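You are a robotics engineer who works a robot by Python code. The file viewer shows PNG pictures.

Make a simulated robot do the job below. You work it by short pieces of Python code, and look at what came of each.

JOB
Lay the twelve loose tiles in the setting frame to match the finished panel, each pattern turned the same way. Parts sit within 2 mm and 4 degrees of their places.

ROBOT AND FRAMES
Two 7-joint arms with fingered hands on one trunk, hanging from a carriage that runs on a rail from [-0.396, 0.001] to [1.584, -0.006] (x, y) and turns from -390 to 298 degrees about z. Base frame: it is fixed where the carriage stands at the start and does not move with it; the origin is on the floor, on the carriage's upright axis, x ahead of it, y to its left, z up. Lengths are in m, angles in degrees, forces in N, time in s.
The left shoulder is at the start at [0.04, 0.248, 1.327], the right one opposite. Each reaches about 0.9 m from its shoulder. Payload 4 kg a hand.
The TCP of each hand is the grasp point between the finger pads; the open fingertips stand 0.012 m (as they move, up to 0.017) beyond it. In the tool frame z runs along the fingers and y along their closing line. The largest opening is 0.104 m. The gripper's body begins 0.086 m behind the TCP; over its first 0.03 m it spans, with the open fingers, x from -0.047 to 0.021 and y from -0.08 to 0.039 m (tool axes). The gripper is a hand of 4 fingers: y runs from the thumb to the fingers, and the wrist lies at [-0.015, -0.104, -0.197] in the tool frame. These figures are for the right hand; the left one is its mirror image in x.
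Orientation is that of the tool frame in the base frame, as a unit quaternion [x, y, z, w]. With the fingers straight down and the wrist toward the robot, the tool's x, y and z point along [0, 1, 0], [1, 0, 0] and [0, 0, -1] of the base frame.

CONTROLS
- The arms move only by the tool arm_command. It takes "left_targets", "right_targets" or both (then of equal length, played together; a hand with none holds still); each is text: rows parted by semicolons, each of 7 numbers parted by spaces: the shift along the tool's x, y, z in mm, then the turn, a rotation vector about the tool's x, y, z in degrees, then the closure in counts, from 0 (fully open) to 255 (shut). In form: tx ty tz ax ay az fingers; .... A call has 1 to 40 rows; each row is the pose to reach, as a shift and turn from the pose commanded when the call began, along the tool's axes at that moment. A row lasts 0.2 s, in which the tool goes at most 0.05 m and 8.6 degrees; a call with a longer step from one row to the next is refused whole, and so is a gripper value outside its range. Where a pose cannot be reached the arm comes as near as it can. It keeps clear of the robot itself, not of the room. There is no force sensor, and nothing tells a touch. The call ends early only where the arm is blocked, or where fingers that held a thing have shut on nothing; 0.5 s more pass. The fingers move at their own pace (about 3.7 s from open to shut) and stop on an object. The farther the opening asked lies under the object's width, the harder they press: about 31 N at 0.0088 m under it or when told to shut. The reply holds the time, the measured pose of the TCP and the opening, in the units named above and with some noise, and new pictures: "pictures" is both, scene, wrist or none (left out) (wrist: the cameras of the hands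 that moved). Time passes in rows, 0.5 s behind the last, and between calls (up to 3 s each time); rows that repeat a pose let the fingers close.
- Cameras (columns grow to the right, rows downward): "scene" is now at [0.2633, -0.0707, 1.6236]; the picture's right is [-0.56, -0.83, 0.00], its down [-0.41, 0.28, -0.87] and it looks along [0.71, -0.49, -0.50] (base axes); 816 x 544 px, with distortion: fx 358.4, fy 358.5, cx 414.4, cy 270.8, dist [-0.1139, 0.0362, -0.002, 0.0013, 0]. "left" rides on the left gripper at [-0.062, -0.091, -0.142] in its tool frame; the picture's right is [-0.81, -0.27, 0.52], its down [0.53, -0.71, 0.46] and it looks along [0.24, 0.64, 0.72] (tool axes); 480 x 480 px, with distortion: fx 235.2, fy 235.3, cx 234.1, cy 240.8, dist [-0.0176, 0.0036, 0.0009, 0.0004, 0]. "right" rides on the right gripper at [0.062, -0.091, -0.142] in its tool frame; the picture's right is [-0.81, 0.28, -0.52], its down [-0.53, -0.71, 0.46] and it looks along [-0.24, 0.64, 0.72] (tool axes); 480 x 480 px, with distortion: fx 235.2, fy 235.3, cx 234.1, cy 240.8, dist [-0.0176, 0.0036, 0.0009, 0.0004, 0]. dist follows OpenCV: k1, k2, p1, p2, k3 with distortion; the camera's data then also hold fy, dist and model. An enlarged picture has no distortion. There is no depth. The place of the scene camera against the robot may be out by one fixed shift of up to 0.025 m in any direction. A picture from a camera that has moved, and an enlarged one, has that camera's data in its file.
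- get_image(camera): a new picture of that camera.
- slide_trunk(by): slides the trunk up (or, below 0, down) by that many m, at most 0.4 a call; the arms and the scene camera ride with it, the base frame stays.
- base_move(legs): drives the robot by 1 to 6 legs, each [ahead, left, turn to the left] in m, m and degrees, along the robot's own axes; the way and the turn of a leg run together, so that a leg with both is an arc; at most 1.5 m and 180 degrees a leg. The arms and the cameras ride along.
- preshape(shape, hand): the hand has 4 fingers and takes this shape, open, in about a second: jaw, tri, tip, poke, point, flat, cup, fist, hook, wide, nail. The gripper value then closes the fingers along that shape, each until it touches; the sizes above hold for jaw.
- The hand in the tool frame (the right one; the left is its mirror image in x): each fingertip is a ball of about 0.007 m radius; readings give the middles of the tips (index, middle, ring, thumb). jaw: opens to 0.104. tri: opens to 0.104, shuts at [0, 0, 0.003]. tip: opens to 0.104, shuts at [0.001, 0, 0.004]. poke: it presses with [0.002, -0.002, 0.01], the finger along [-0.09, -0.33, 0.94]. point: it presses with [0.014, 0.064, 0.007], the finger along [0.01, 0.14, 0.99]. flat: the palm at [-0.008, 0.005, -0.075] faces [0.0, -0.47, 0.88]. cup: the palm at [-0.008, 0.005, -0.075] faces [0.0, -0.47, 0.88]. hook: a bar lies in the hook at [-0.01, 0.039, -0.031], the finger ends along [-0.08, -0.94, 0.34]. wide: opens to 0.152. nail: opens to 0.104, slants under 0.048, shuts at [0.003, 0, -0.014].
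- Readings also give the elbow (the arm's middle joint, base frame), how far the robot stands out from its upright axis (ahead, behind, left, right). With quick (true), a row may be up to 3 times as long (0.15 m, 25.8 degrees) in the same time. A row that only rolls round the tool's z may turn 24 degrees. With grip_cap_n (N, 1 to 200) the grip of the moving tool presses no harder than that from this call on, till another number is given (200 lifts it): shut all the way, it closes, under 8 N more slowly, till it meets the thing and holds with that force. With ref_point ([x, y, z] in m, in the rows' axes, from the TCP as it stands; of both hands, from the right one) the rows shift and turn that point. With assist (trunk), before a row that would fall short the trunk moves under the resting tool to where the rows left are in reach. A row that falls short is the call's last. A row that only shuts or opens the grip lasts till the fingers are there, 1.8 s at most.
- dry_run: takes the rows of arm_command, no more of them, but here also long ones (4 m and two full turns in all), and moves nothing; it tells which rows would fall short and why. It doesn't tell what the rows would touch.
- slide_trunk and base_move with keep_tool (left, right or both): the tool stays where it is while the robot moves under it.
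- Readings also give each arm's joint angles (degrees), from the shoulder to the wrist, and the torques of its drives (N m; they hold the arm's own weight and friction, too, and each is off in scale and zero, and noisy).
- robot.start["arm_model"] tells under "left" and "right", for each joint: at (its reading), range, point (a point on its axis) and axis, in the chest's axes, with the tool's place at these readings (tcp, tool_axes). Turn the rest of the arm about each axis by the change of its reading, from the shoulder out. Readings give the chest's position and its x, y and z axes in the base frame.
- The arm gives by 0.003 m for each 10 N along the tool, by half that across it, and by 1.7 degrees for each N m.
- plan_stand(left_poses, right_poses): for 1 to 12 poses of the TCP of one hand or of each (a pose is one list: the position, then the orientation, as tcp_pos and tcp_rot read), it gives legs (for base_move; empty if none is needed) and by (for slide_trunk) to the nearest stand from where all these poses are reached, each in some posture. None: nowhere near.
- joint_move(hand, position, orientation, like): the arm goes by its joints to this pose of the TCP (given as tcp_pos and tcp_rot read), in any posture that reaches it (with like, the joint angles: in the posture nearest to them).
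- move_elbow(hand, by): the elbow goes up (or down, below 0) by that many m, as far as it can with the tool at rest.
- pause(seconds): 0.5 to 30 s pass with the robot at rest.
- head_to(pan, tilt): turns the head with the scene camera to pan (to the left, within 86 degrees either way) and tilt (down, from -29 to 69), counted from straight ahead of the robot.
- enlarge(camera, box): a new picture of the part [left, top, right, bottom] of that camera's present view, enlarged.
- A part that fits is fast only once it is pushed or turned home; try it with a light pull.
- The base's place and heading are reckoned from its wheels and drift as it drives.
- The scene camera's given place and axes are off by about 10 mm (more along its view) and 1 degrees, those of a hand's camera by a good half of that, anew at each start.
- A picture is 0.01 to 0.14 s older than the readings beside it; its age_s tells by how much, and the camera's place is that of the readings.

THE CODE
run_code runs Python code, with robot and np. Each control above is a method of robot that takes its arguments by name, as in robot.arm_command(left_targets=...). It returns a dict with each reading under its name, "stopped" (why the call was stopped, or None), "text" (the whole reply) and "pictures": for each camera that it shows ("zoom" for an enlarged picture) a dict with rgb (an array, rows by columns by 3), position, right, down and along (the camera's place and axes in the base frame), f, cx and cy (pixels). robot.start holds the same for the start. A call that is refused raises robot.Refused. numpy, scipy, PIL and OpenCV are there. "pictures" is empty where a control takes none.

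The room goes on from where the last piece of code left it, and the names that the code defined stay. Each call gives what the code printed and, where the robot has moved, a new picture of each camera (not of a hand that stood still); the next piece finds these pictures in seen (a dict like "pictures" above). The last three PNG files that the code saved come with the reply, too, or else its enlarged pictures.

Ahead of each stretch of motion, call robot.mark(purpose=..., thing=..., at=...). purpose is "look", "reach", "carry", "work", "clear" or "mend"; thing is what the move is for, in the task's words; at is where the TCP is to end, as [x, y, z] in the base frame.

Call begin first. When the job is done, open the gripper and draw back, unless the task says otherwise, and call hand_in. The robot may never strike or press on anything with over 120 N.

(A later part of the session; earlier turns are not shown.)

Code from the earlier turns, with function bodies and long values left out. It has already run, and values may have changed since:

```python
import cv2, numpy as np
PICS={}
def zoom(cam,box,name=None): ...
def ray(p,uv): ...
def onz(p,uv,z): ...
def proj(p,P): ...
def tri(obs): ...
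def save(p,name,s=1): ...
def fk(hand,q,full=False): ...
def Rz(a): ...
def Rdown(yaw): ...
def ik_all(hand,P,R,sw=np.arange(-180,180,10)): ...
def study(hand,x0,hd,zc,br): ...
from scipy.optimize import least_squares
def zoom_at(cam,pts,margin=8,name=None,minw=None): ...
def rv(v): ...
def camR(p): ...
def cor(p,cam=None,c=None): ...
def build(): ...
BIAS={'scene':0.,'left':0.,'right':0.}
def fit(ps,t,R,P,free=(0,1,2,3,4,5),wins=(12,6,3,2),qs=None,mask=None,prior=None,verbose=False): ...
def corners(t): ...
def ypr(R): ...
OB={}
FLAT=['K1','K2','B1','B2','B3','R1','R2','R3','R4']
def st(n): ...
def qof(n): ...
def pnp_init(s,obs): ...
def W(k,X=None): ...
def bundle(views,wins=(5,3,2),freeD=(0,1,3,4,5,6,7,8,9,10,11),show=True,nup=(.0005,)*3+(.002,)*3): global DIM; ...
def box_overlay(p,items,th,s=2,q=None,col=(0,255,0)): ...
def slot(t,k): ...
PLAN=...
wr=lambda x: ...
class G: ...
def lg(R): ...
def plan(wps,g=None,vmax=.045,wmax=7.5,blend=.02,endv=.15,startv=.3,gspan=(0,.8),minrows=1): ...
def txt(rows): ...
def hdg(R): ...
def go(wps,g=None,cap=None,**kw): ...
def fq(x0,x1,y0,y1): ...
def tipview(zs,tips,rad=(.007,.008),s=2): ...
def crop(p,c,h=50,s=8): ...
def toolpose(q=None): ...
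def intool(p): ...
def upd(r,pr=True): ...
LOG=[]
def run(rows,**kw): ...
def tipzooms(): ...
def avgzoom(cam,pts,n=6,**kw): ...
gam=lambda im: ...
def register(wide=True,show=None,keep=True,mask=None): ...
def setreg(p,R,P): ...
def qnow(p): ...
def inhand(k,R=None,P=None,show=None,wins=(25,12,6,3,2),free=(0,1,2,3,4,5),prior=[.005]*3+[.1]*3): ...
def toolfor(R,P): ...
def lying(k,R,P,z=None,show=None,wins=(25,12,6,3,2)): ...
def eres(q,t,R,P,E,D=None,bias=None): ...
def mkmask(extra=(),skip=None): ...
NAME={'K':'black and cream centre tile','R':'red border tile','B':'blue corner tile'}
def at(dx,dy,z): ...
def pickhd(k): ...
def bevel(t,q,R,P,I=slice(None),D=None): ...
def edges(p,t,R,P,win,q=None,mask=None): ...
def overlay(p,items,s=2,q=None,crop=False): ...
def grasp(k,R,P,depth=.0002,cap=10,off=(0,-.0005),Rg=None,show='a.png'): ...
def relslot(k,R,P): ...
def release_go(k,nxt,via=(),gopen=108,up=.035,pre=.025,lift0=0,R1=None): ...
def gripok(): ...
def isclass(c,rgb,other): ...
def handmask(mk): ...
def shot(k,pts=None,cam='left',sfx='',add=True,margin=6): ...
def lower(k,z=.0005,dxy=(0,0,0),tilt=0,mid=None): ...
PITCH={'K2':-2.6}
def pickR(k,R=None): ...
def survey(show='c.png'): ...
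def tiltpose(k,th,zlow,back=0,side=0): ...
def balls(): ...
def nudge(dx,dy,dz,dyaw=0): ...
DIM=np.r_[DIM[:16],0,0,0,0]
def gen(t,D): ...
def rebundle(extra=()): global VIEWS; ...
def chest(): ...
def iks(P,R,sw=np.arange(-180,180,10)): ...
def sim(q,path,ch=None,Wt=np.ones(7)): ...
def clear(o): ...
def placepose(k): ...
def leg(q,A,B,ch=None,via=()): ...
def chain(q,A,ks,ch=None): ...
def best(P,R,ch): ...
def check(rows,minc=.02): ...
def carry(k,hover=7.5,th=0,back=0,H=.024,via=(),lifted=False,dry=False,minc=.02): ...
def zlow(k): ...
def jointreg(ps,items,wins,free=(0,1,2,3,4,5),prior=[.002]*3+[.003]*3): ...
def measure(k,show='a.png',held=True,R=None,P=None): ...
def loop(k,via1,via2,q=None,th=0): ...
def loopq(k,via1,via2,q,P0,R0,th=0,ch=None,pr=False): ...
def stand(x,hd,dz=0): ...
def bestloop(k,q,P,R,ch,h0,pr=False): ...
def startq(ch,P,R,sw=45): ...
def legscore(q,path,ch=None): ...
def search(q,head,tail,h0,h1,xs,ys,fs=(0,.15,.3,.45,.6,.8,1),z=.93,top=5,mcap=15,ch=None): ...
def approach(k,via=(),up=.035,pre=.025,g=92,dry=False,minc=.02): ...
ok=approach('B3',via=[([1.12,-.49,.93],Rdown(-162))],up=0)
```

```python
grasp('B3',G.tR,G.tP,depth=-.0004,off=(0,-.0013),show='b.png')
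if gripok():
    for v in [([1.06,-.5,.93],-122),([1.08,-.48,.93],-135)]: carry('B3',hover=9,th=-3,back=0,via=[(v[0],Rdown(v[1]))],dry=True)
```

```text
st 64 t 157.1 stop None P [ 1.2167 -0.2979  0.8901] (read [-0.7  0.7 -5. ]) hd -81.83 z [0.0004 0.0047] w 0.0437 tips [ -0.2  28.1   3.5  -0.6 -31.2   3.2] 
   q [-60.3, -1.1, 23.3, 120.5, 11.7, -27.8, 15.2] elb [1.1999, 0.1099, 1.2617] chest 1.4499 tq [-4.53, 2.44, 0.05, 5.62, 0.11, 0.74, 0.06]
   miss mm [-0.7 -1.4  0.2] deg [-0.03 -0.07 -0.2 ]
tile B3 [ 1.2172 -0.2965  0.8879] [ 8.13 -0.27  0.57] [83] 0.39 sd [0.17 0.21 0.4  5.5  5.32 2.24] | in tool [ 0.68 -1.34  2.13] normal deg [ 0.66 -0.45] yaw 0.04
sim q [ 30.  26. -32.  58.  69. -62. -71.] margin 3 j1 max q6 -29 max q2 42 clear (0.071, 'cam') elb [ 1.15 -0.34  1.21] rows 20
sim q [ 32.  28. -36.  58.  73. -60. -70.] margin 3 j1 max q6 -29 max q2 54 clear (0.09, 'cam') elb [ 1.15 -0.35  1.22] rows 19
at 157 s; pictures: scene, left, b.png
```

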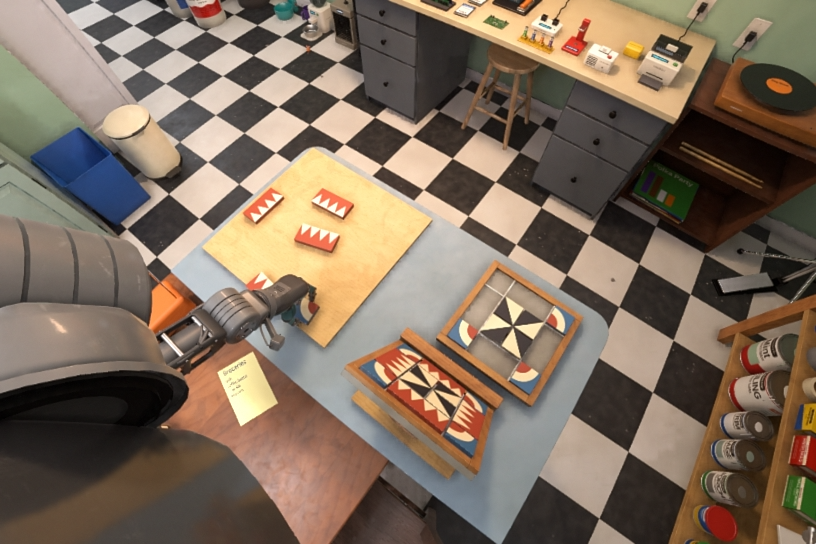

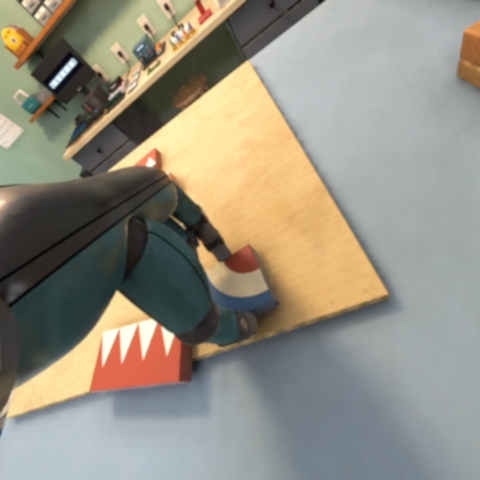

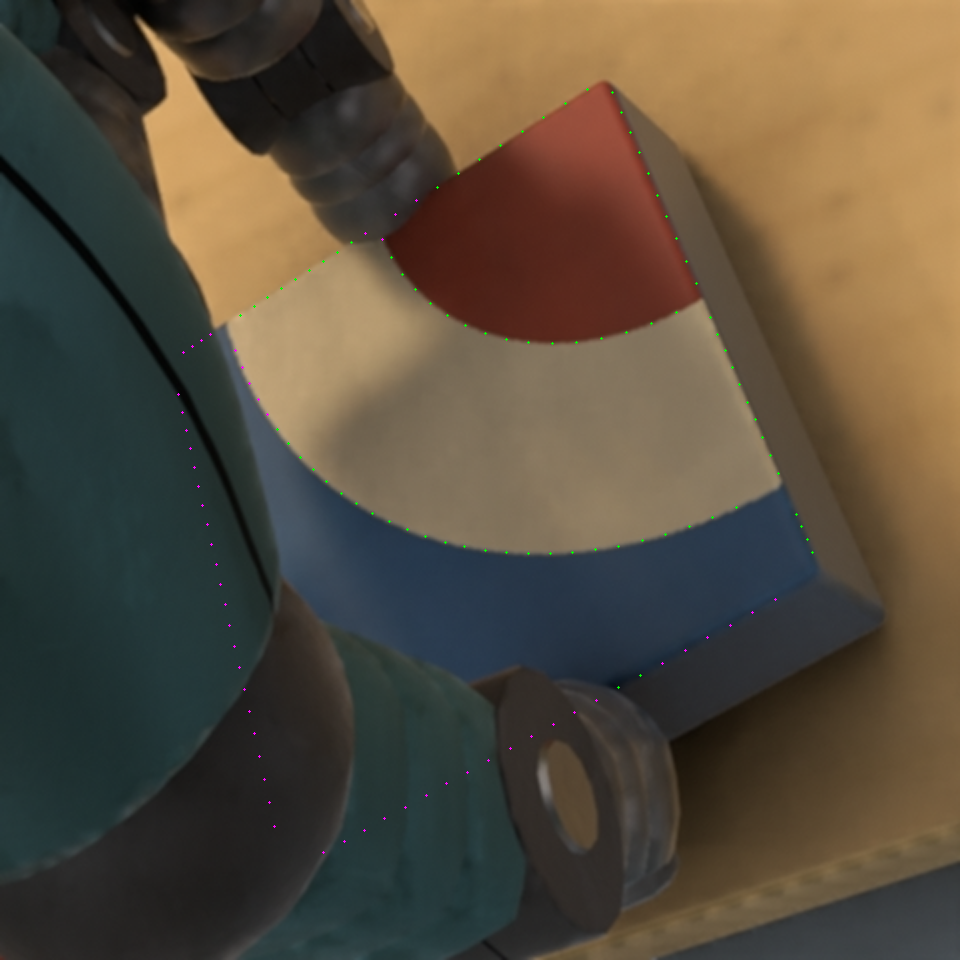

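```python
for i in range(2):
    inhand('B3',wins=(4,2,1.5))
lying('B3',G.R@G.hR,G.P+G.R@G.hP,wins=(4,2,1.5))
lying('B3',G.R@G.hR,G.P+G.R@G.hP,z=.8888,wins=(6,4,2,1.5))
p=G.hp;E=G.hi['Es'][0];r=eres(qnow(p),'B',G.R@G.hR,G.P+G.R@G.hP,E);print(np.c_[E[0],E[1].round(0),r.round(2)][::2].tolist())
```

```text
tile B3 [ 1.2172 -0.2965  0.8879] [ 8.11 -0.29  0.49] [82] 0.37 sd [0.17 0.2  0.39 5.44 5.17 2.23] | in tool [ 0.71 -1.33  2.14] normal deg [ 0.59 -0.49] yaw 0.06
tile B3 [ 1.2172 -0.2965  0.8879] [ 8.11 -0.29  0.5 ] [82] 0.37 sd [0.16 0.2  0.37 5.31 5.24 2.2 ] | in tool [ 0.7  -1.34  2.12] normal deg [ 0.6  -0.48] yaw 0.06
tile B3 [ 1.2173 -0.2965  0.888 ] [8.15 0.   0.  ] [80] 0.45 sd [0.11 0.13 0.24 2.04] | in tool [ 0.73 -1.31  2.08] normal deg [ 0.06 -0.27] yaw 0.02
tile B3 [ 1.2169 -0.2961  0.8888] [8.09 0.   0.  ] [80] 0.62 sd [0.04 0.05 2.2 ] | in tool [ 0.44 -1.76  1.27] normal deg [ 0.06 -0.27] yaw 0.08
[[1.0, 195.0, 133.0, -0.34], [3.0, 207.0, 149.0, -0.02], [5.0, 222.0, 162.0, 0.15], [7.0, 242.0, 172.0, 0.24], [9.0, 264.0, 177.0, 0.25], [11.0, 288.0, 177.0, 0.42], [13.0, 314.0, 172.0, 0.4], [15.0, 339.0, 161.0, 0.12], [23.0, 147.0, 234.0, 0.82], [25.0, 161.0, 247.0, 0.54], [27.0, 176.0, 258.0, 0.51], [29.0, 192.0, 267.0, 0.38], [31.0, 211.0, 275.0, 0.13], [33.0, 231.0, 280.0, 0.24], [35.0, 252.0, 283.0, 0.32], [37.0, 274.0, 284.0, 0.02], [39.0, 297.0, 282.0, 0.24], [41.0, 321.0, 277.0, 0.22], [43.0, 345.0, 270.0, 0.31], [45.0, 369.0, 261.0, 0.22], [48.0, 167.0, 131.0, 1.63], [50.0, 152.0, 140.0, 0.95], [52.0, 138.0, 149.0, 1.26], [54.0, 124.0, 158.0, 0.87], [56.0, 356.0, 165.0, 0.85], [58.0, 364.0, 181.0, 0.77], [60.0, 371.0, 199.0, 0.9], [62.0, 379.0, 216.0, 0.89], [64.0, 386.0, 234.0, 0.87], [66.0, 294.0, 49.0, 0.02], [68.0, 272.0, 63.0, 0.01], [70.0, 250.0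, 77.0, 0.43], [72.0, 229.0, 91.0, 0.57], [77.0, 311.0, 60.0, 0.09], [79.0, 320.0, 81.0, 0.06], [81.0, 330.0, 102.0, 0.03], [83.0, 339.0, 125.0, 0.4], [85.0, 349.0, 147.0, 0.19], [131.0, 400.0, 264.0, -0.25], [135.0, 405.0, 277.0, -0.2]]
at 157 s; pictures: 1306_zoom.png, 1308_zoom.png, 1310_zoom.png
```

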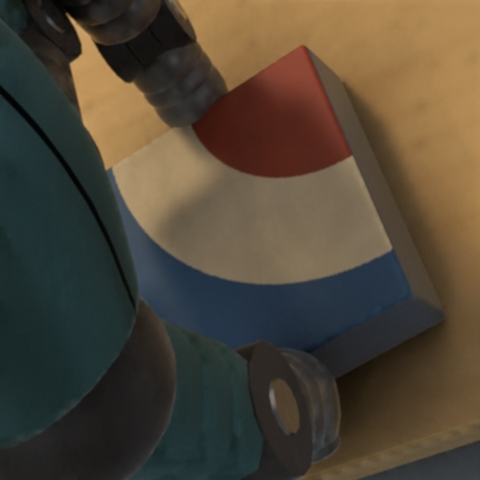

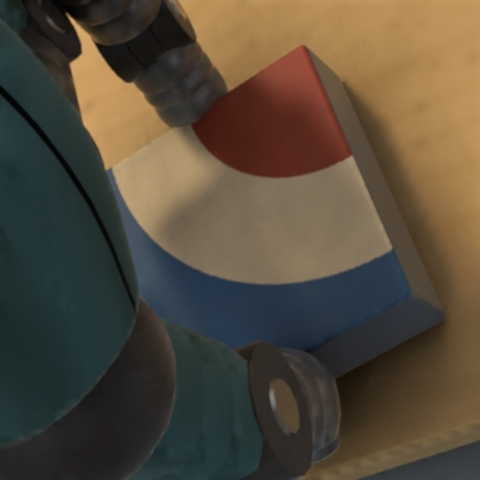

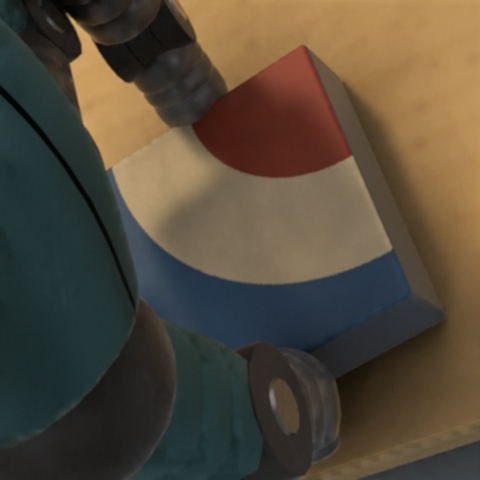

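```python
def fitb(p,t,R,P,free=(0,1,2,3,4,5),q=None,mask=None):
    q=q or cor(p);R,P,i=fit([p],t,R,P,wins=(25,12,6,3),qs=[q],prior=[.005]*3+[.1]*3,mask=mask);R0,P0=R,P;free=list(free);x=np.zeros(len(free)+1)
    def pose(x):
        y=np.zeros(6);y[free]=x[:-1];return rv(y[3:])@R0,P0+y[:3]
    for w in (3,2):
        E=edges(p,t,R,P,w,q,mask);o=least_squares(lambda x:eres(q,t,*pose(x),E,bias=x[-1]*1000),x,x_scale=1e-3,loss='soft_l1',f_scale=.3);x=o.x;R,P=pose(x)
    return R,P,x[-1]*1000,np.sqrt(np.mean(o.fun**2))
print(BIAS)
for n in PICS:
    if n[0]=='l' and n.split('_')[1][:1]=='B' and int(n[1:].split('_')[0])>40:
        p=PICS[n];s=int(n[1:].split('_')[0]);L=[l for l in LOG if l[0]==s][0];k=n.split('_')[1][:2]
        if L[7]>.05: continue
        Rt,Pt=toolpose(cor(p));Rs,Ps=slot('B',PLAN[k][0]);hR=Rdown(PLAN[k][1]-1.52).T@Rs
        R,P,b,rms=fitb(p,'B',Rt@hR,Pt+Rt@[0,-.0015,.001]);print(n,(Rt.T@(P-Pt)*1000).round(2),np.degrees((Rt.T@R)[:2,2]).round(2),'bias %.2f rms %.2f'%(b,rms),(L[6]*1000).ravel(),'mid',L[6][:,1].mean()*1000)
p=PICS['l63_B3'];print(fitb(p,'B',*OB['B3']))
```

```text
{'scene': np.float64(0.19553764061312728), 'left': np.float64(0.41331767322989993), 'right': np.float64(0.2528382591531516)}
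l41_B2 [-0.8  -2.27  0.29] [-0.05  0.25] bias 0.24 rms 0.28 [ -1.   27.8   4.4   0.  -31.8   3. ] mid -2.0000000000000018
l42_B2 [-0.51 -2.18  0.31] [-0.42  0.22] bias 0.16 rms 0.42 [ -0.1  27.7   4.5   0.  -31.8   3. ] mid -2.0500000000000016
l43_B2 [-0.72 -2.41  0.04] [0.07 0.16] bias 0.18 rms 0.39 [ -0.1  27.7   4.5   0.  -31.8   3. ] mid -2.0500000000000016
l47_B1 [ 0.15 -1.94  0.34] [-0.3   1.52] bias 0.03 rms 0.22 [ -0.5  27.9   4.7  -0.1 -31.1   3. ] mid -1.599999999999999
l49_B1 [ 0.41 -2.32  0.17] [-0.05  0.91] bias -0.04 rms 0.23 [  0.2  27.4   3.6  -0.1 -31.1   3. ] mid -1.8499999999999992
l50_B1 [ 0.76 -1.4   0.63] [-0.07  1.33] bias 0.23 rms 0.30 [ -0.4  28.7   3.9   0.  -30.9   3.4] mid -1.1000000000000003
l51_B1 [ 0.52 -0.89  0.49] [-3.36  2.12] bias 0.27 rms 0.44 [  2.   28.9   3.6  -1.4 -31.2   2.9] mid -1.15
l52_B1 [ 0.8  -1.03  0.39] [0.08 1.79] bias 0.17 rms 0.41 [  2.   28.9   3.6   0.6 -30.6   2.8] mid -0.8500000000000001
l53_B1 [ 1.05 -1.26  0.42] [0.43 1.78] bias 0.22 rms 0.44 [  2.   28.9   3.6   0.6 -30.6   2.8] mid -0.8500000000000001
l56_B4 [ 1.08 -2.12  1.31] [0.1  0.89] bias 0.36 rms 0.16 [ -0.8  26.9   3.6  -0.1 -32.2   3. ] mid -2.6499999999999995
l57_B4 [ 1.03 -2.16  1.36] [0.6  0.81] bias 0.36 rms 0.18 [ -0.8  26.9   3.6  -0.1 -32.2   3. ] mid -2.6499999999999995
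l58_B4 [ 0.86 -2.32  1.65] [0.76 1.33] bias 0.36 rms 0.26 [ -0.8  26.9   3.6  -1.  -31.9   3.8] mid -2.4999999999999987
l59_B4 [ 0.9  -2.32  1.62] [0.65 1.28] bias 0.29 rms 0.31 [ -0.8  26.9   3.6  -1.  -31.9   3.8] mid -2.4999999999999987
l64_B3 [ 0.44 -1.76  1.41] [ 0.58 -0.2 ] bias 0.06 rms 0.33 [ -0.2  28.1   3.5  -0.6 -31.2   3.2] mid -1.5499999999999994
(array([[ 0.9895, -0.1444,  0.0059],
       [ 0.1444,  0.9895,  0.0006],
       [-0.006 ,  0.0003,  1.    ]]), array([ 1.217 , -0.2949,  0.89  ]), np.float64(0.053560698033090805), np.float64(0.3597610506735461))
at 157 s; pictures: none, as the robot has not moved
```

```python
k='B3';BIAS['left']=.15;inhand(k,wins=(6,3,2));z0=G.hP[2]
robot.mark(purpose='carry',thing=NAME['B'],at=toolfor(*tiltpose(k,-3,0))[0].tolist())
go([(G.P+[0,0,.007],G.R)],vmax=.01,endv=.5)
inhand(k,show='b.png')
if gripok() and G.hP[2]<z0+.0005:
    if carry(k,hover=9,th=-3,back=0,via=[([1.195,-.335,.912],Rdown(-86)),([1.06,-.5,.93],Rdown(-125))],lifted=True):
        measure(k);balls()
```

```text
tile B3 [ 1.217  -0.2962  0.8885] [ 8.02 -0.04  0.54] [82] 0.41 sd [0.15 0.19 0.36 5.17 5.01 2.11] | in tool [ 0.51 -1.64  1.59] normal deg [ 0.61 -0.23] yaw 0.15
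st 65 t 158.0 stop None P [ 1.216  -0.2988  0.8983] (read [-1.4  1.6 -6.1]) hd -81.87 z [0.0008 0.0021] w 0.0434 tips [ -0.2  28.1   3.5  -0.6 -31.2   3.2] 
   q [-60.8, -1.3, 23.5, 121.9, 11.8, -28.6, 15.3] elb [1.2011, 0.1098, 1.2664] chest 1.4499 tq [-4.85, 2.28, 0.01, 5.72, 0.11, 0.78, 0.05]
   miss mm [-0.7 -0.9  1.2] deg [-0.15 -0.02 -0.03]
tile B3 [ 1.2166 -0.2969  0.8968] [ 8.85 -0.45  0.37] [86] 0.38 sd [0.15 0.18 0.35 4.9  5.12 2.17] | in tool [ 0.88 -1.85  1.49] normal deg [ 0.49 -0.5 ] yaw -0.72
sim q [ 31.  26. -32.  57.  70. -62. -72.] margin 6 j1 max q6 -30 max q2 43 clear (0.072, 'cam') elb [ 1.14 -0.34  1.21] rows 19
st 66 t 162.2 stop None P [ 0.8901 -0.6229  0.9059] (read [ 0.6 -0.7 -5.7]) hd 177.88 z [ 0.0593 -0.0127] w 0.0434 tips [ -0.2  28.1   3.5   1.2 -31.    2.9] 
   q [30.8, 26.8, -33.2, 57.5, 70.8, -62.0, -71.5] elb [1.1465, -0.3455, 1.2063] chest 1.4495 tq [16.46, 5.36, 1.61, 5.38, 0.72, 0.22, 0.08]
   miss mm [-0.6  0.5  0.4] deg [-0.14  0.08  0.1 ]
reg hand [-1.   1.7  0.2] [-1.45 -0.02 -0.07] {'F': 246, 'K': 1129, 'B': 622, 'R': 0} 0.48 sd [0.06 0.03 0.06 0.5  0.51 0.42] scene [ 0.02 -0.01  0.  ] -1.52 {'F': 331, 'K': 591, 'B': 497, 'R': 0} 0.32
 hand  top [-0.71 -1.9  10.17] bottom [-0.01 -2.02] yaw -0.69 tilt(x,y) [-0.47 -2.88] z 8.7..11.6 [86] 0.23 | in tool [ 1.41 -1.51  1.65] [ 0.13 -0.47]
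 scene top [-1.02 -1.74 10.17] bottom [-0.32 -1.86] yaw -0.72 tilt(x,y) [-0.47 -2.88] z 8.7..11.6 [69] 0.19
 ball centres in frame [[50.9, -80.9, 20.6], [109.8, -83.0, 24.6]] bottoms [13.9 16.9]
at 162 s; pictures: scene, left, b.png, a.png
```

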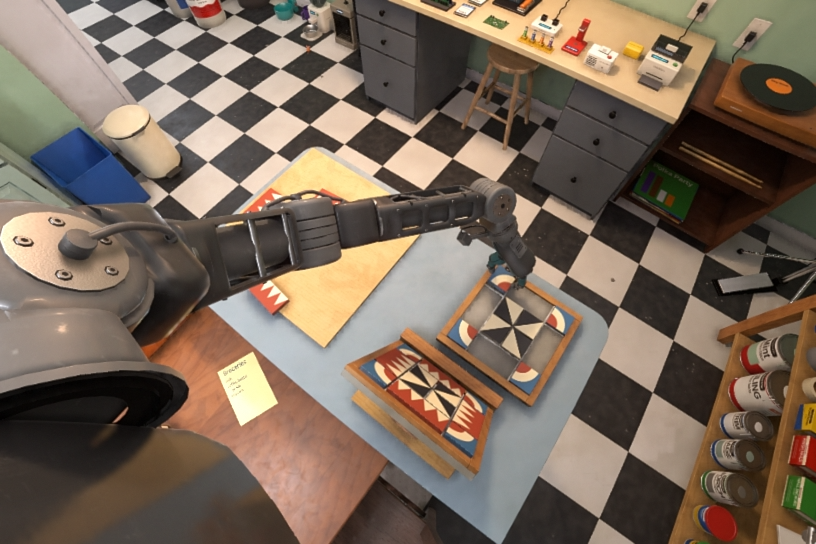

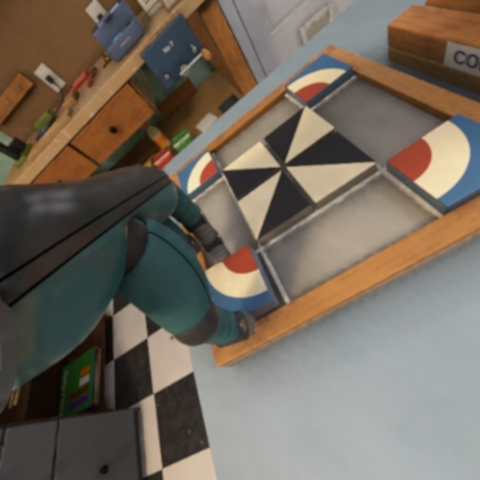

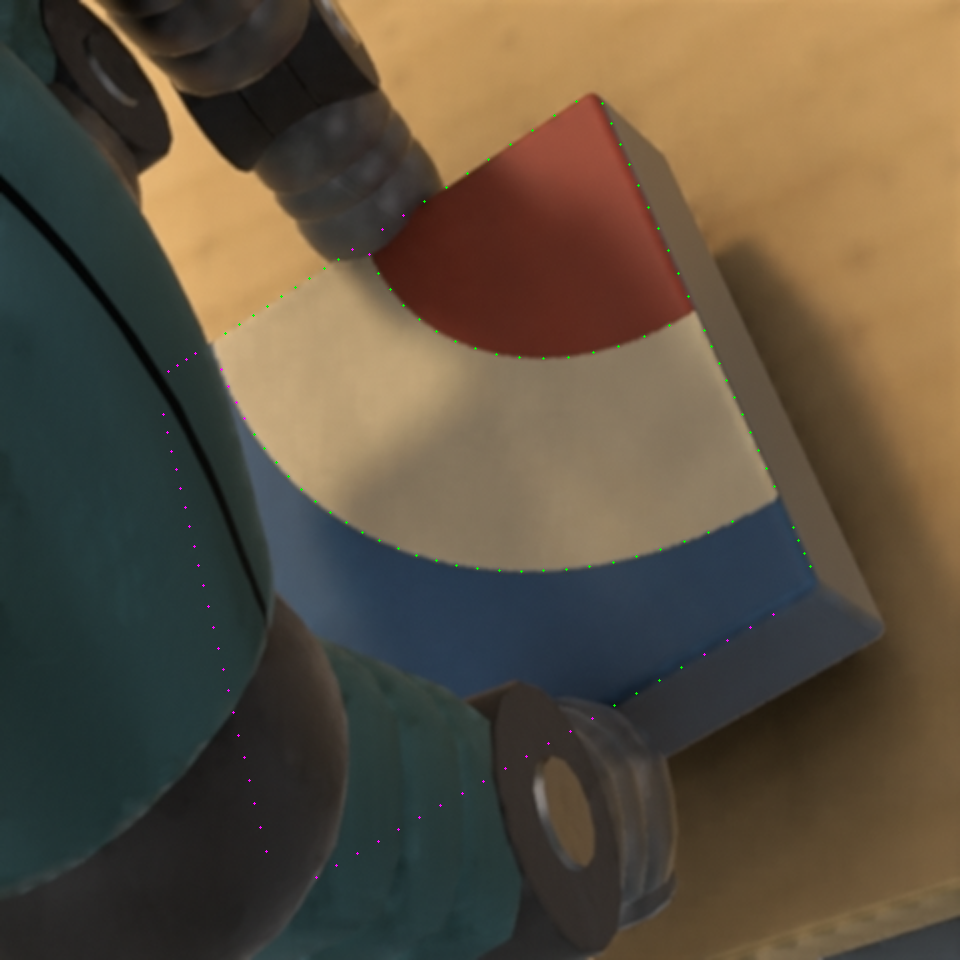

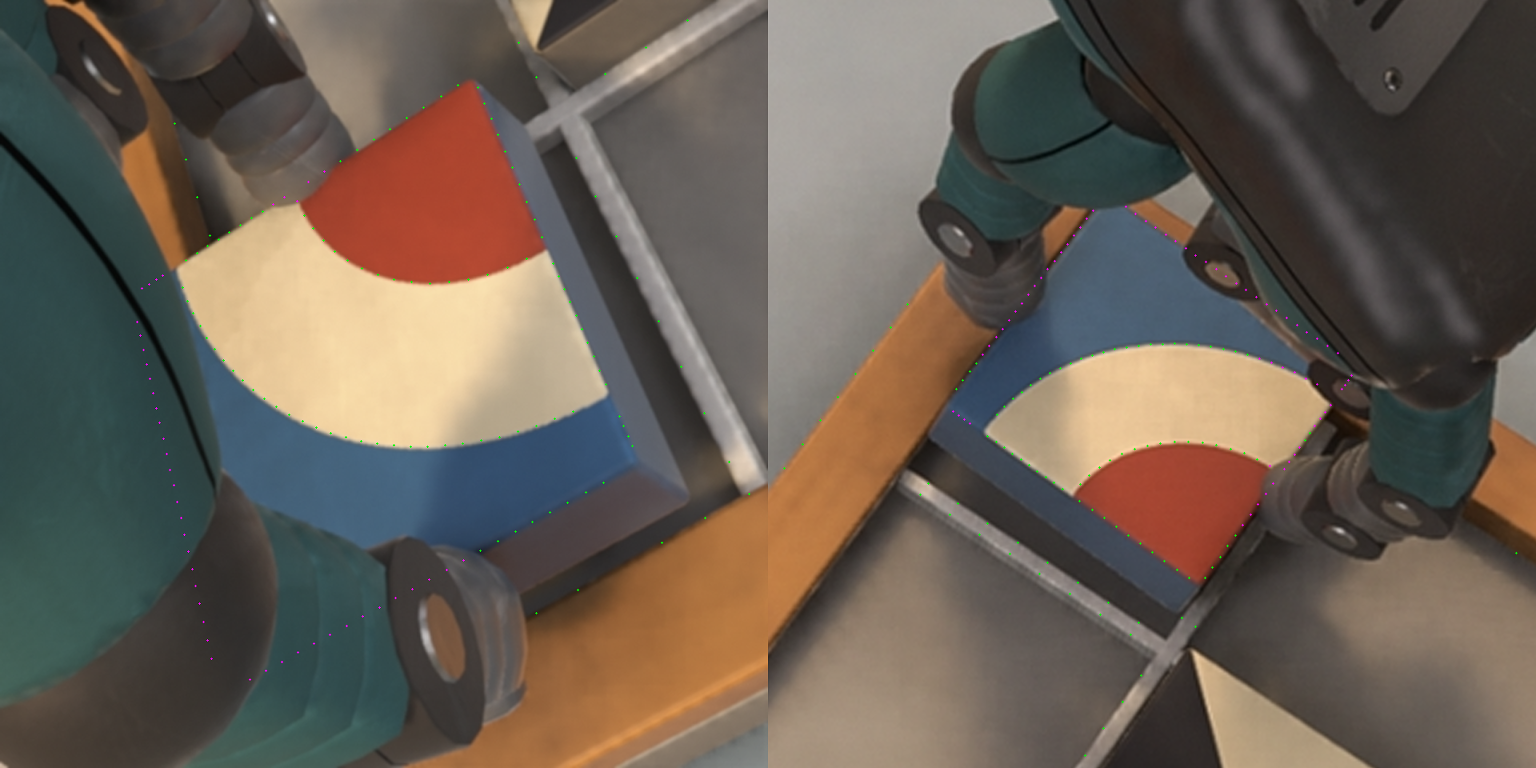

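```python
BIAS['left']=.25
go([toolfor(*tiltpose(k,-3,8.2,-.2,-.3)),toolfor(*tiltpose(k,-3,4.5,0,0)),toolfor(*tiltpose(k,-3,.8,0))],vmax=.003,blend=0,startv=.5,endv=.4)
measure(k);balls()
```

```text
st 67 t 164.0 stop None P [ 0.8897 -0.6223  0.898 ] (read [ 1.3  0.7 -5.4]) hd 178.58 z [ 0.0586 -0.0023] w 0.0434 tips [  0.7  28.3   3.9   1.2 -31.    2.9] 
   q [30.5, 26.2, -33.1, 56.5, 70.7, -61.2, -71.5] elb [1.1462, -0.3429, 1.2055] chest 1.4495 tq [14.69, 4.98, 0.85, 4.47, 0.72, -0.21, 0.14]
   miss mm [-1.5  0.6  0.5] deg [0.09 0.11 0.09]
reg hand [-1.3 -0.2 -0.1] [-1.55  0.01 -0.07] {'F': 256, 'K': 1137, 'B': 614, 'R': 0} 0.45 sd [0.06 0.03 0.05 0.48 0.5  0.42] scene [-0.11  0.01  0.  ] -1.52 {'F': 316, 'K': 623, 'B': 517, 'R': 0} 0.37
 hand  top [-0.65  0.4   2.75] bottom [-0.05  1.33] yaw 0.72 tilt(x,y) [ 3.79 -2.5 ] z 0.1..5.5 [80] 0.25 | in tool [ 1.83 -1.64  1.43] [ 3.86 -0.8 ]
 scene top [-0.97  0.56  2.75] bottom [-0.36  1.49] yaw 0.76 tilt(x,y) [ 3.79 -2.5 ] z 0.1..5.5 [71] 0.17
 ball centres in frame [[50.6, -79.5, 12.6], [109.7, -79.9, 17.0]] bottoms [5.9 9.3]
at 164 s; pictures: scene, left, a.png
```

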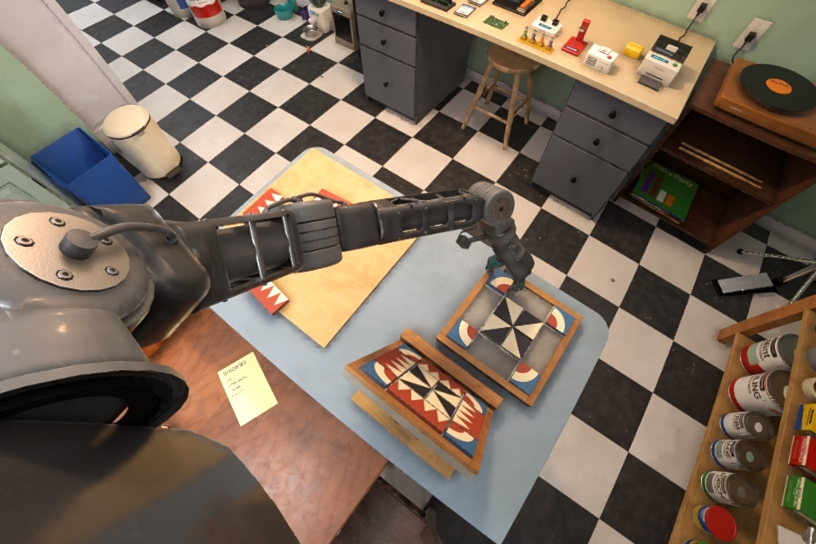

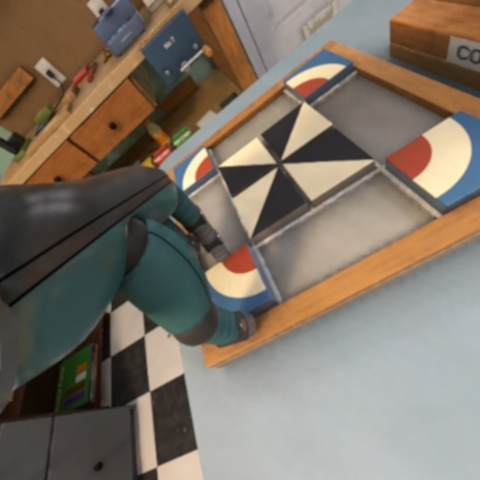

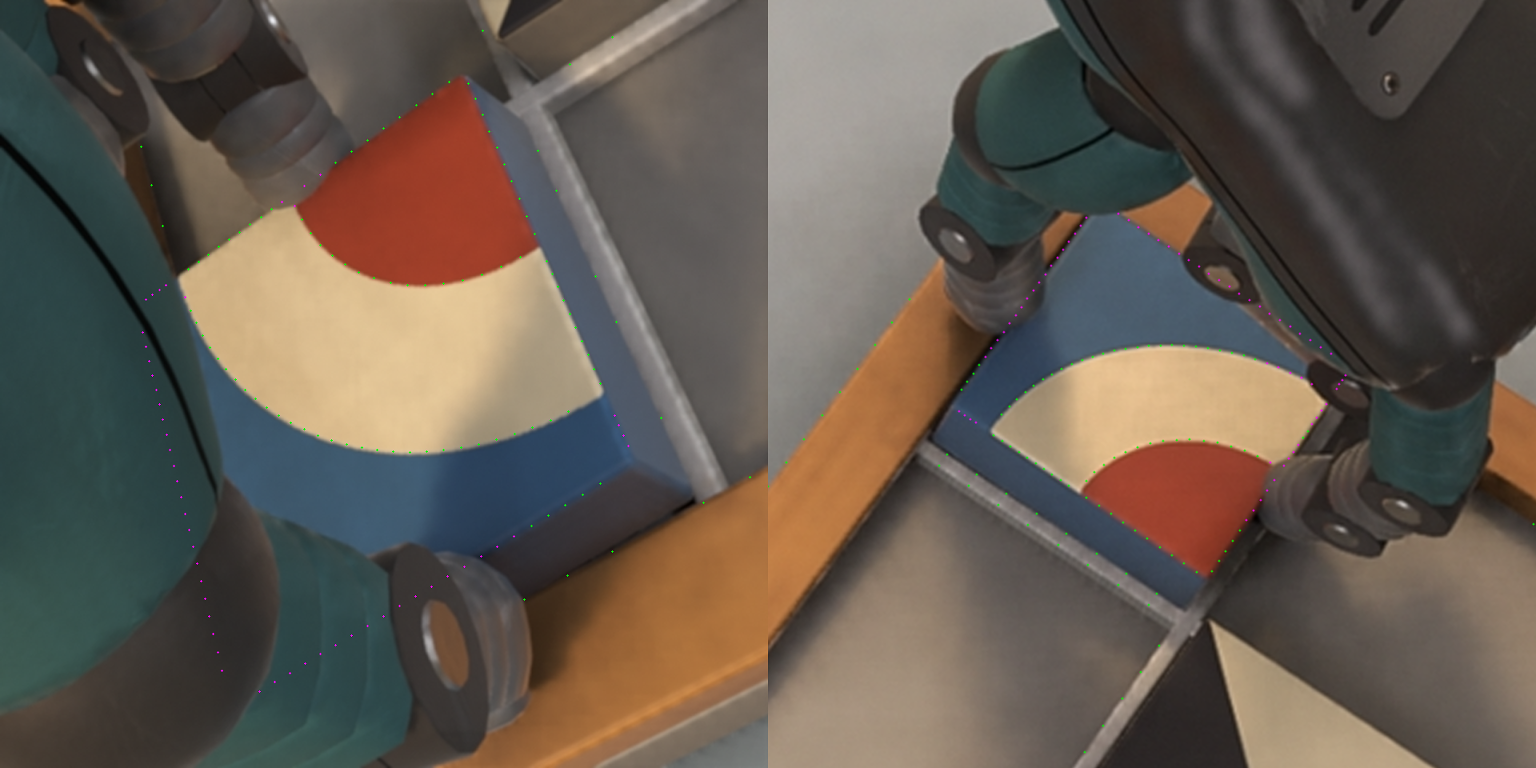

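```python
nudge(.3,-1.35,0,-.7);measure(k);balls()
```

```text
st 68 t 164.4 stop None P [ 0.8901 -0.6223  0.8982] (read [-0.   1.1 -5.5]) hd 178.13 z [ 0.0558 -0.002 ] w 0.0435 tips [ -0.4  27.9   4.1   1.2 -31.    2.9] 
   q [30.8, 26.1, -33.0, 55.9, 71.1, -61.5, -72.3] elb [1.1463, -0.3439, 1.2039] chest 1.4495 tq [16.09, 6.04, 1.5, 4.33, 0.7, -0.08, 0.0]
   miss mm [-1.2  1.1  0.2] deg [0.06 0.09 0.22]
reg hand [-1.   0.4  0.1] [-1.49  0.04 -0.03] {'F': 235, 'K': 1129, 'B': 613, 'R': 0} 0.46 sd [0.06 0.03 0.06 0.48 0.5  0.43] scene [-0.01  0.03  0.  ] -1.52 {'F': 316, 'K': 615, 'B': 512, 'R': 0} 0.33
 hand  top [-0.73 -0.08  2.71] bottom [-0.09  0.8 ] yaw 0.05 tilt(x,y) [ 3.6  -2.62] z 0.1..5.5 [81] 0.21 | in tool [ 1.63 -1.54  1.55] [ 3.66 -0.58]
 scene top [-1.03  0.1   2.71] bottom [-0.4   0.98] yaw 0.13 tilt(x,y) [ 3.6  -2.61] z 0.1..5.5 [70] 0.19
 ball centres in frame [[51.0, -78.8, 12.5], [109.7, -80.8, 17.0]] bottoms [5.8 9.3]
at 164 s; pictures: scene, a.png
```

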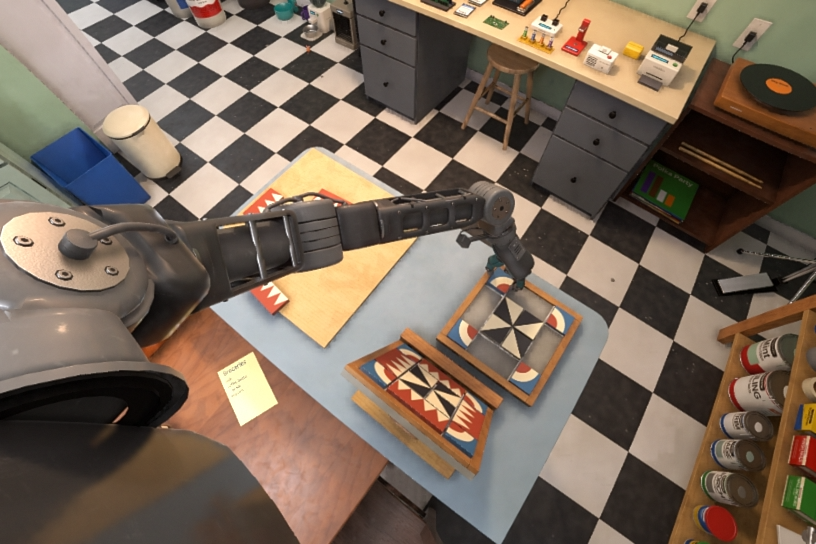

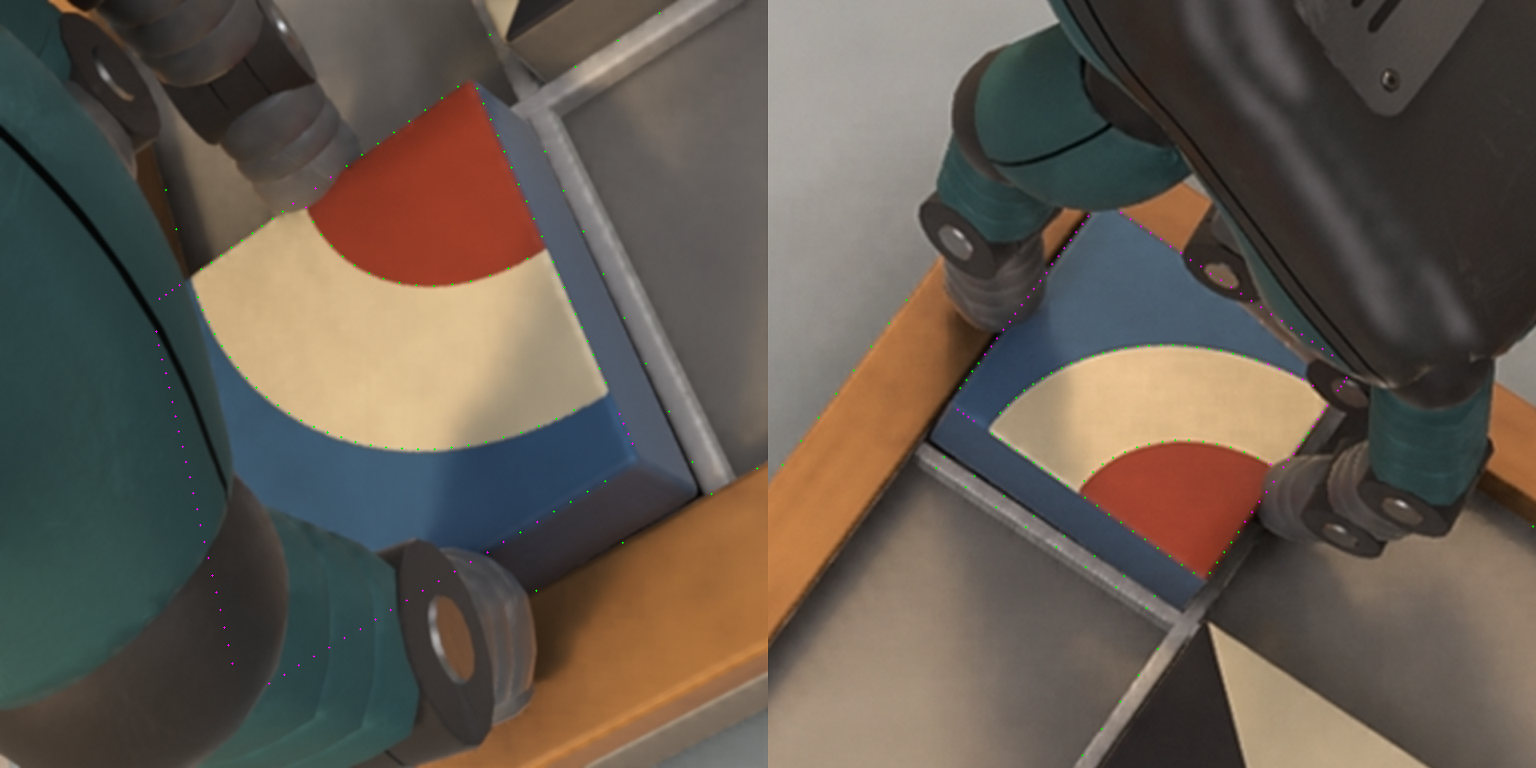

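```python
def bot(k):
    Rs,Ps=slot(k[0],PLAN[k][0]);return OB['F'][0].T@(G.tP-G.tR[:,2]*DIM[2]-Ps)*1000
nudge(.2,-1.0,.2,0);measure(k);balls();print(bot(k))
if np.abs(bot(k)[:2]).max()<.5: print(release_go(k,None,gopen=112))
```

```text
st 69 t 164.8 stop None P [ 0.8923 -0.6237  0.8971] (read [-1.8  1.9 -5.5]) hd 178.00 z [ 0.0591 -0.0023] w 0.0438 tips [ -0.4  27.9   4.1   1.2 -31.    2.9] 
   q [30.9, 26.0, -33.0, 55.6, 71.1, -61.6, -72.5] elb [1.1434, -0.3449, 1.2059] chest 1.4495 tq [17.04, 5.07, 1.63, 4.62, 0.71, 0.16, 0.05]
   miss mm [ 1.  -0.  -1.2] deg [ 0.03 -0.22 -0.11]
reg hand [ 0.6 -0.2 -0.6] [-1.64  0.03 -0.13] {'F': 342, 'K': 1135, 'B': 615, 'R': 0} 0.46 sd [0.06 0.03 0.05 0.47 0.48 0.41] scene [-0.04 -0.01  0.  ] -1.51 {'F': 341, 'K': 613, 'B': 511, 'R': 0} 0.36
 hand  top [-0.1  -0.53  2.08] bottom [ 0.6  -0.41] yaw -0.21 tilt(x,y) [ 0.51 -2.87] z 0.6..3.6 [86] 0.34 | in tool [ 1.47 -1.33  1.66] [ 0.57 -0.39]
 scene top [-0.45 -0.43  2.08] bottom [ 0.26 -0.3 ] yaw -0.17 tilt(x,y) [ 0.51 -2.87] z 0.6..3.6 [69] 0.09
 ball centres in frame [[51.9, -79.5, 12.0], [110.6, -81.4, 16.5]] bottoms [5.3 8.8]
[  0.4275  -0.356  -11.9062]
st 70 t 166.1 stop None P [ 0.8924 -0.624   0.8976] (read [-1.7  1.9 -5.6]) hd 178.00 z [ 0.0594 -0.0029] w 0.0595 tips [ -0.5  35.9   4.8  -0.6 -37.7   3.2] 
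   q [31.0, 26.1, -33.0, 55.7, 71.0, -61.6, -72.4] elb [1.1434, -0.3449, 1.2059] chest 1.4495 tq [16.24, 5.36, 1.17, 4.88, 0.74, 0.15, 0.06]
   miss mm [ 0.5 -0.7  0.1] deg [-0.   -0.14 -0.13]
reg hand [ 0.6 -0.2 -0.6] [-1.64  0.03 -0.13] {'F': 349, 'K': 1138, 'B': 614, 'R': 0} 0.44 sd [0.06 0.03 0.05 0.47 0.47 0.4 ] scene [-0.04 -0.08  0.  ] -1.52 {'F': 337, 'K': 616, 'B': 511, 'R': 0} 0.33
 hand  top [ 0.38 -0.52  0.11] bottom [ 0.36 -0.47] yaw 0.01 tilt(x,y) [0.18 0.11] z -0.0..0.2 [95] 0.34 | in tool [ 1.1  -1.55  4.15] [ 0.26 -3.39]
 scene top [ 0.05 -0.46  0.11] bottom [ 0.02 -0.41] yaw 0.11 tilt(x,y) [0.18 0.11] z -0.0..0.2 [74] 0.22
True
at 166 s; pictures: scene, left, a.png, b.png
```

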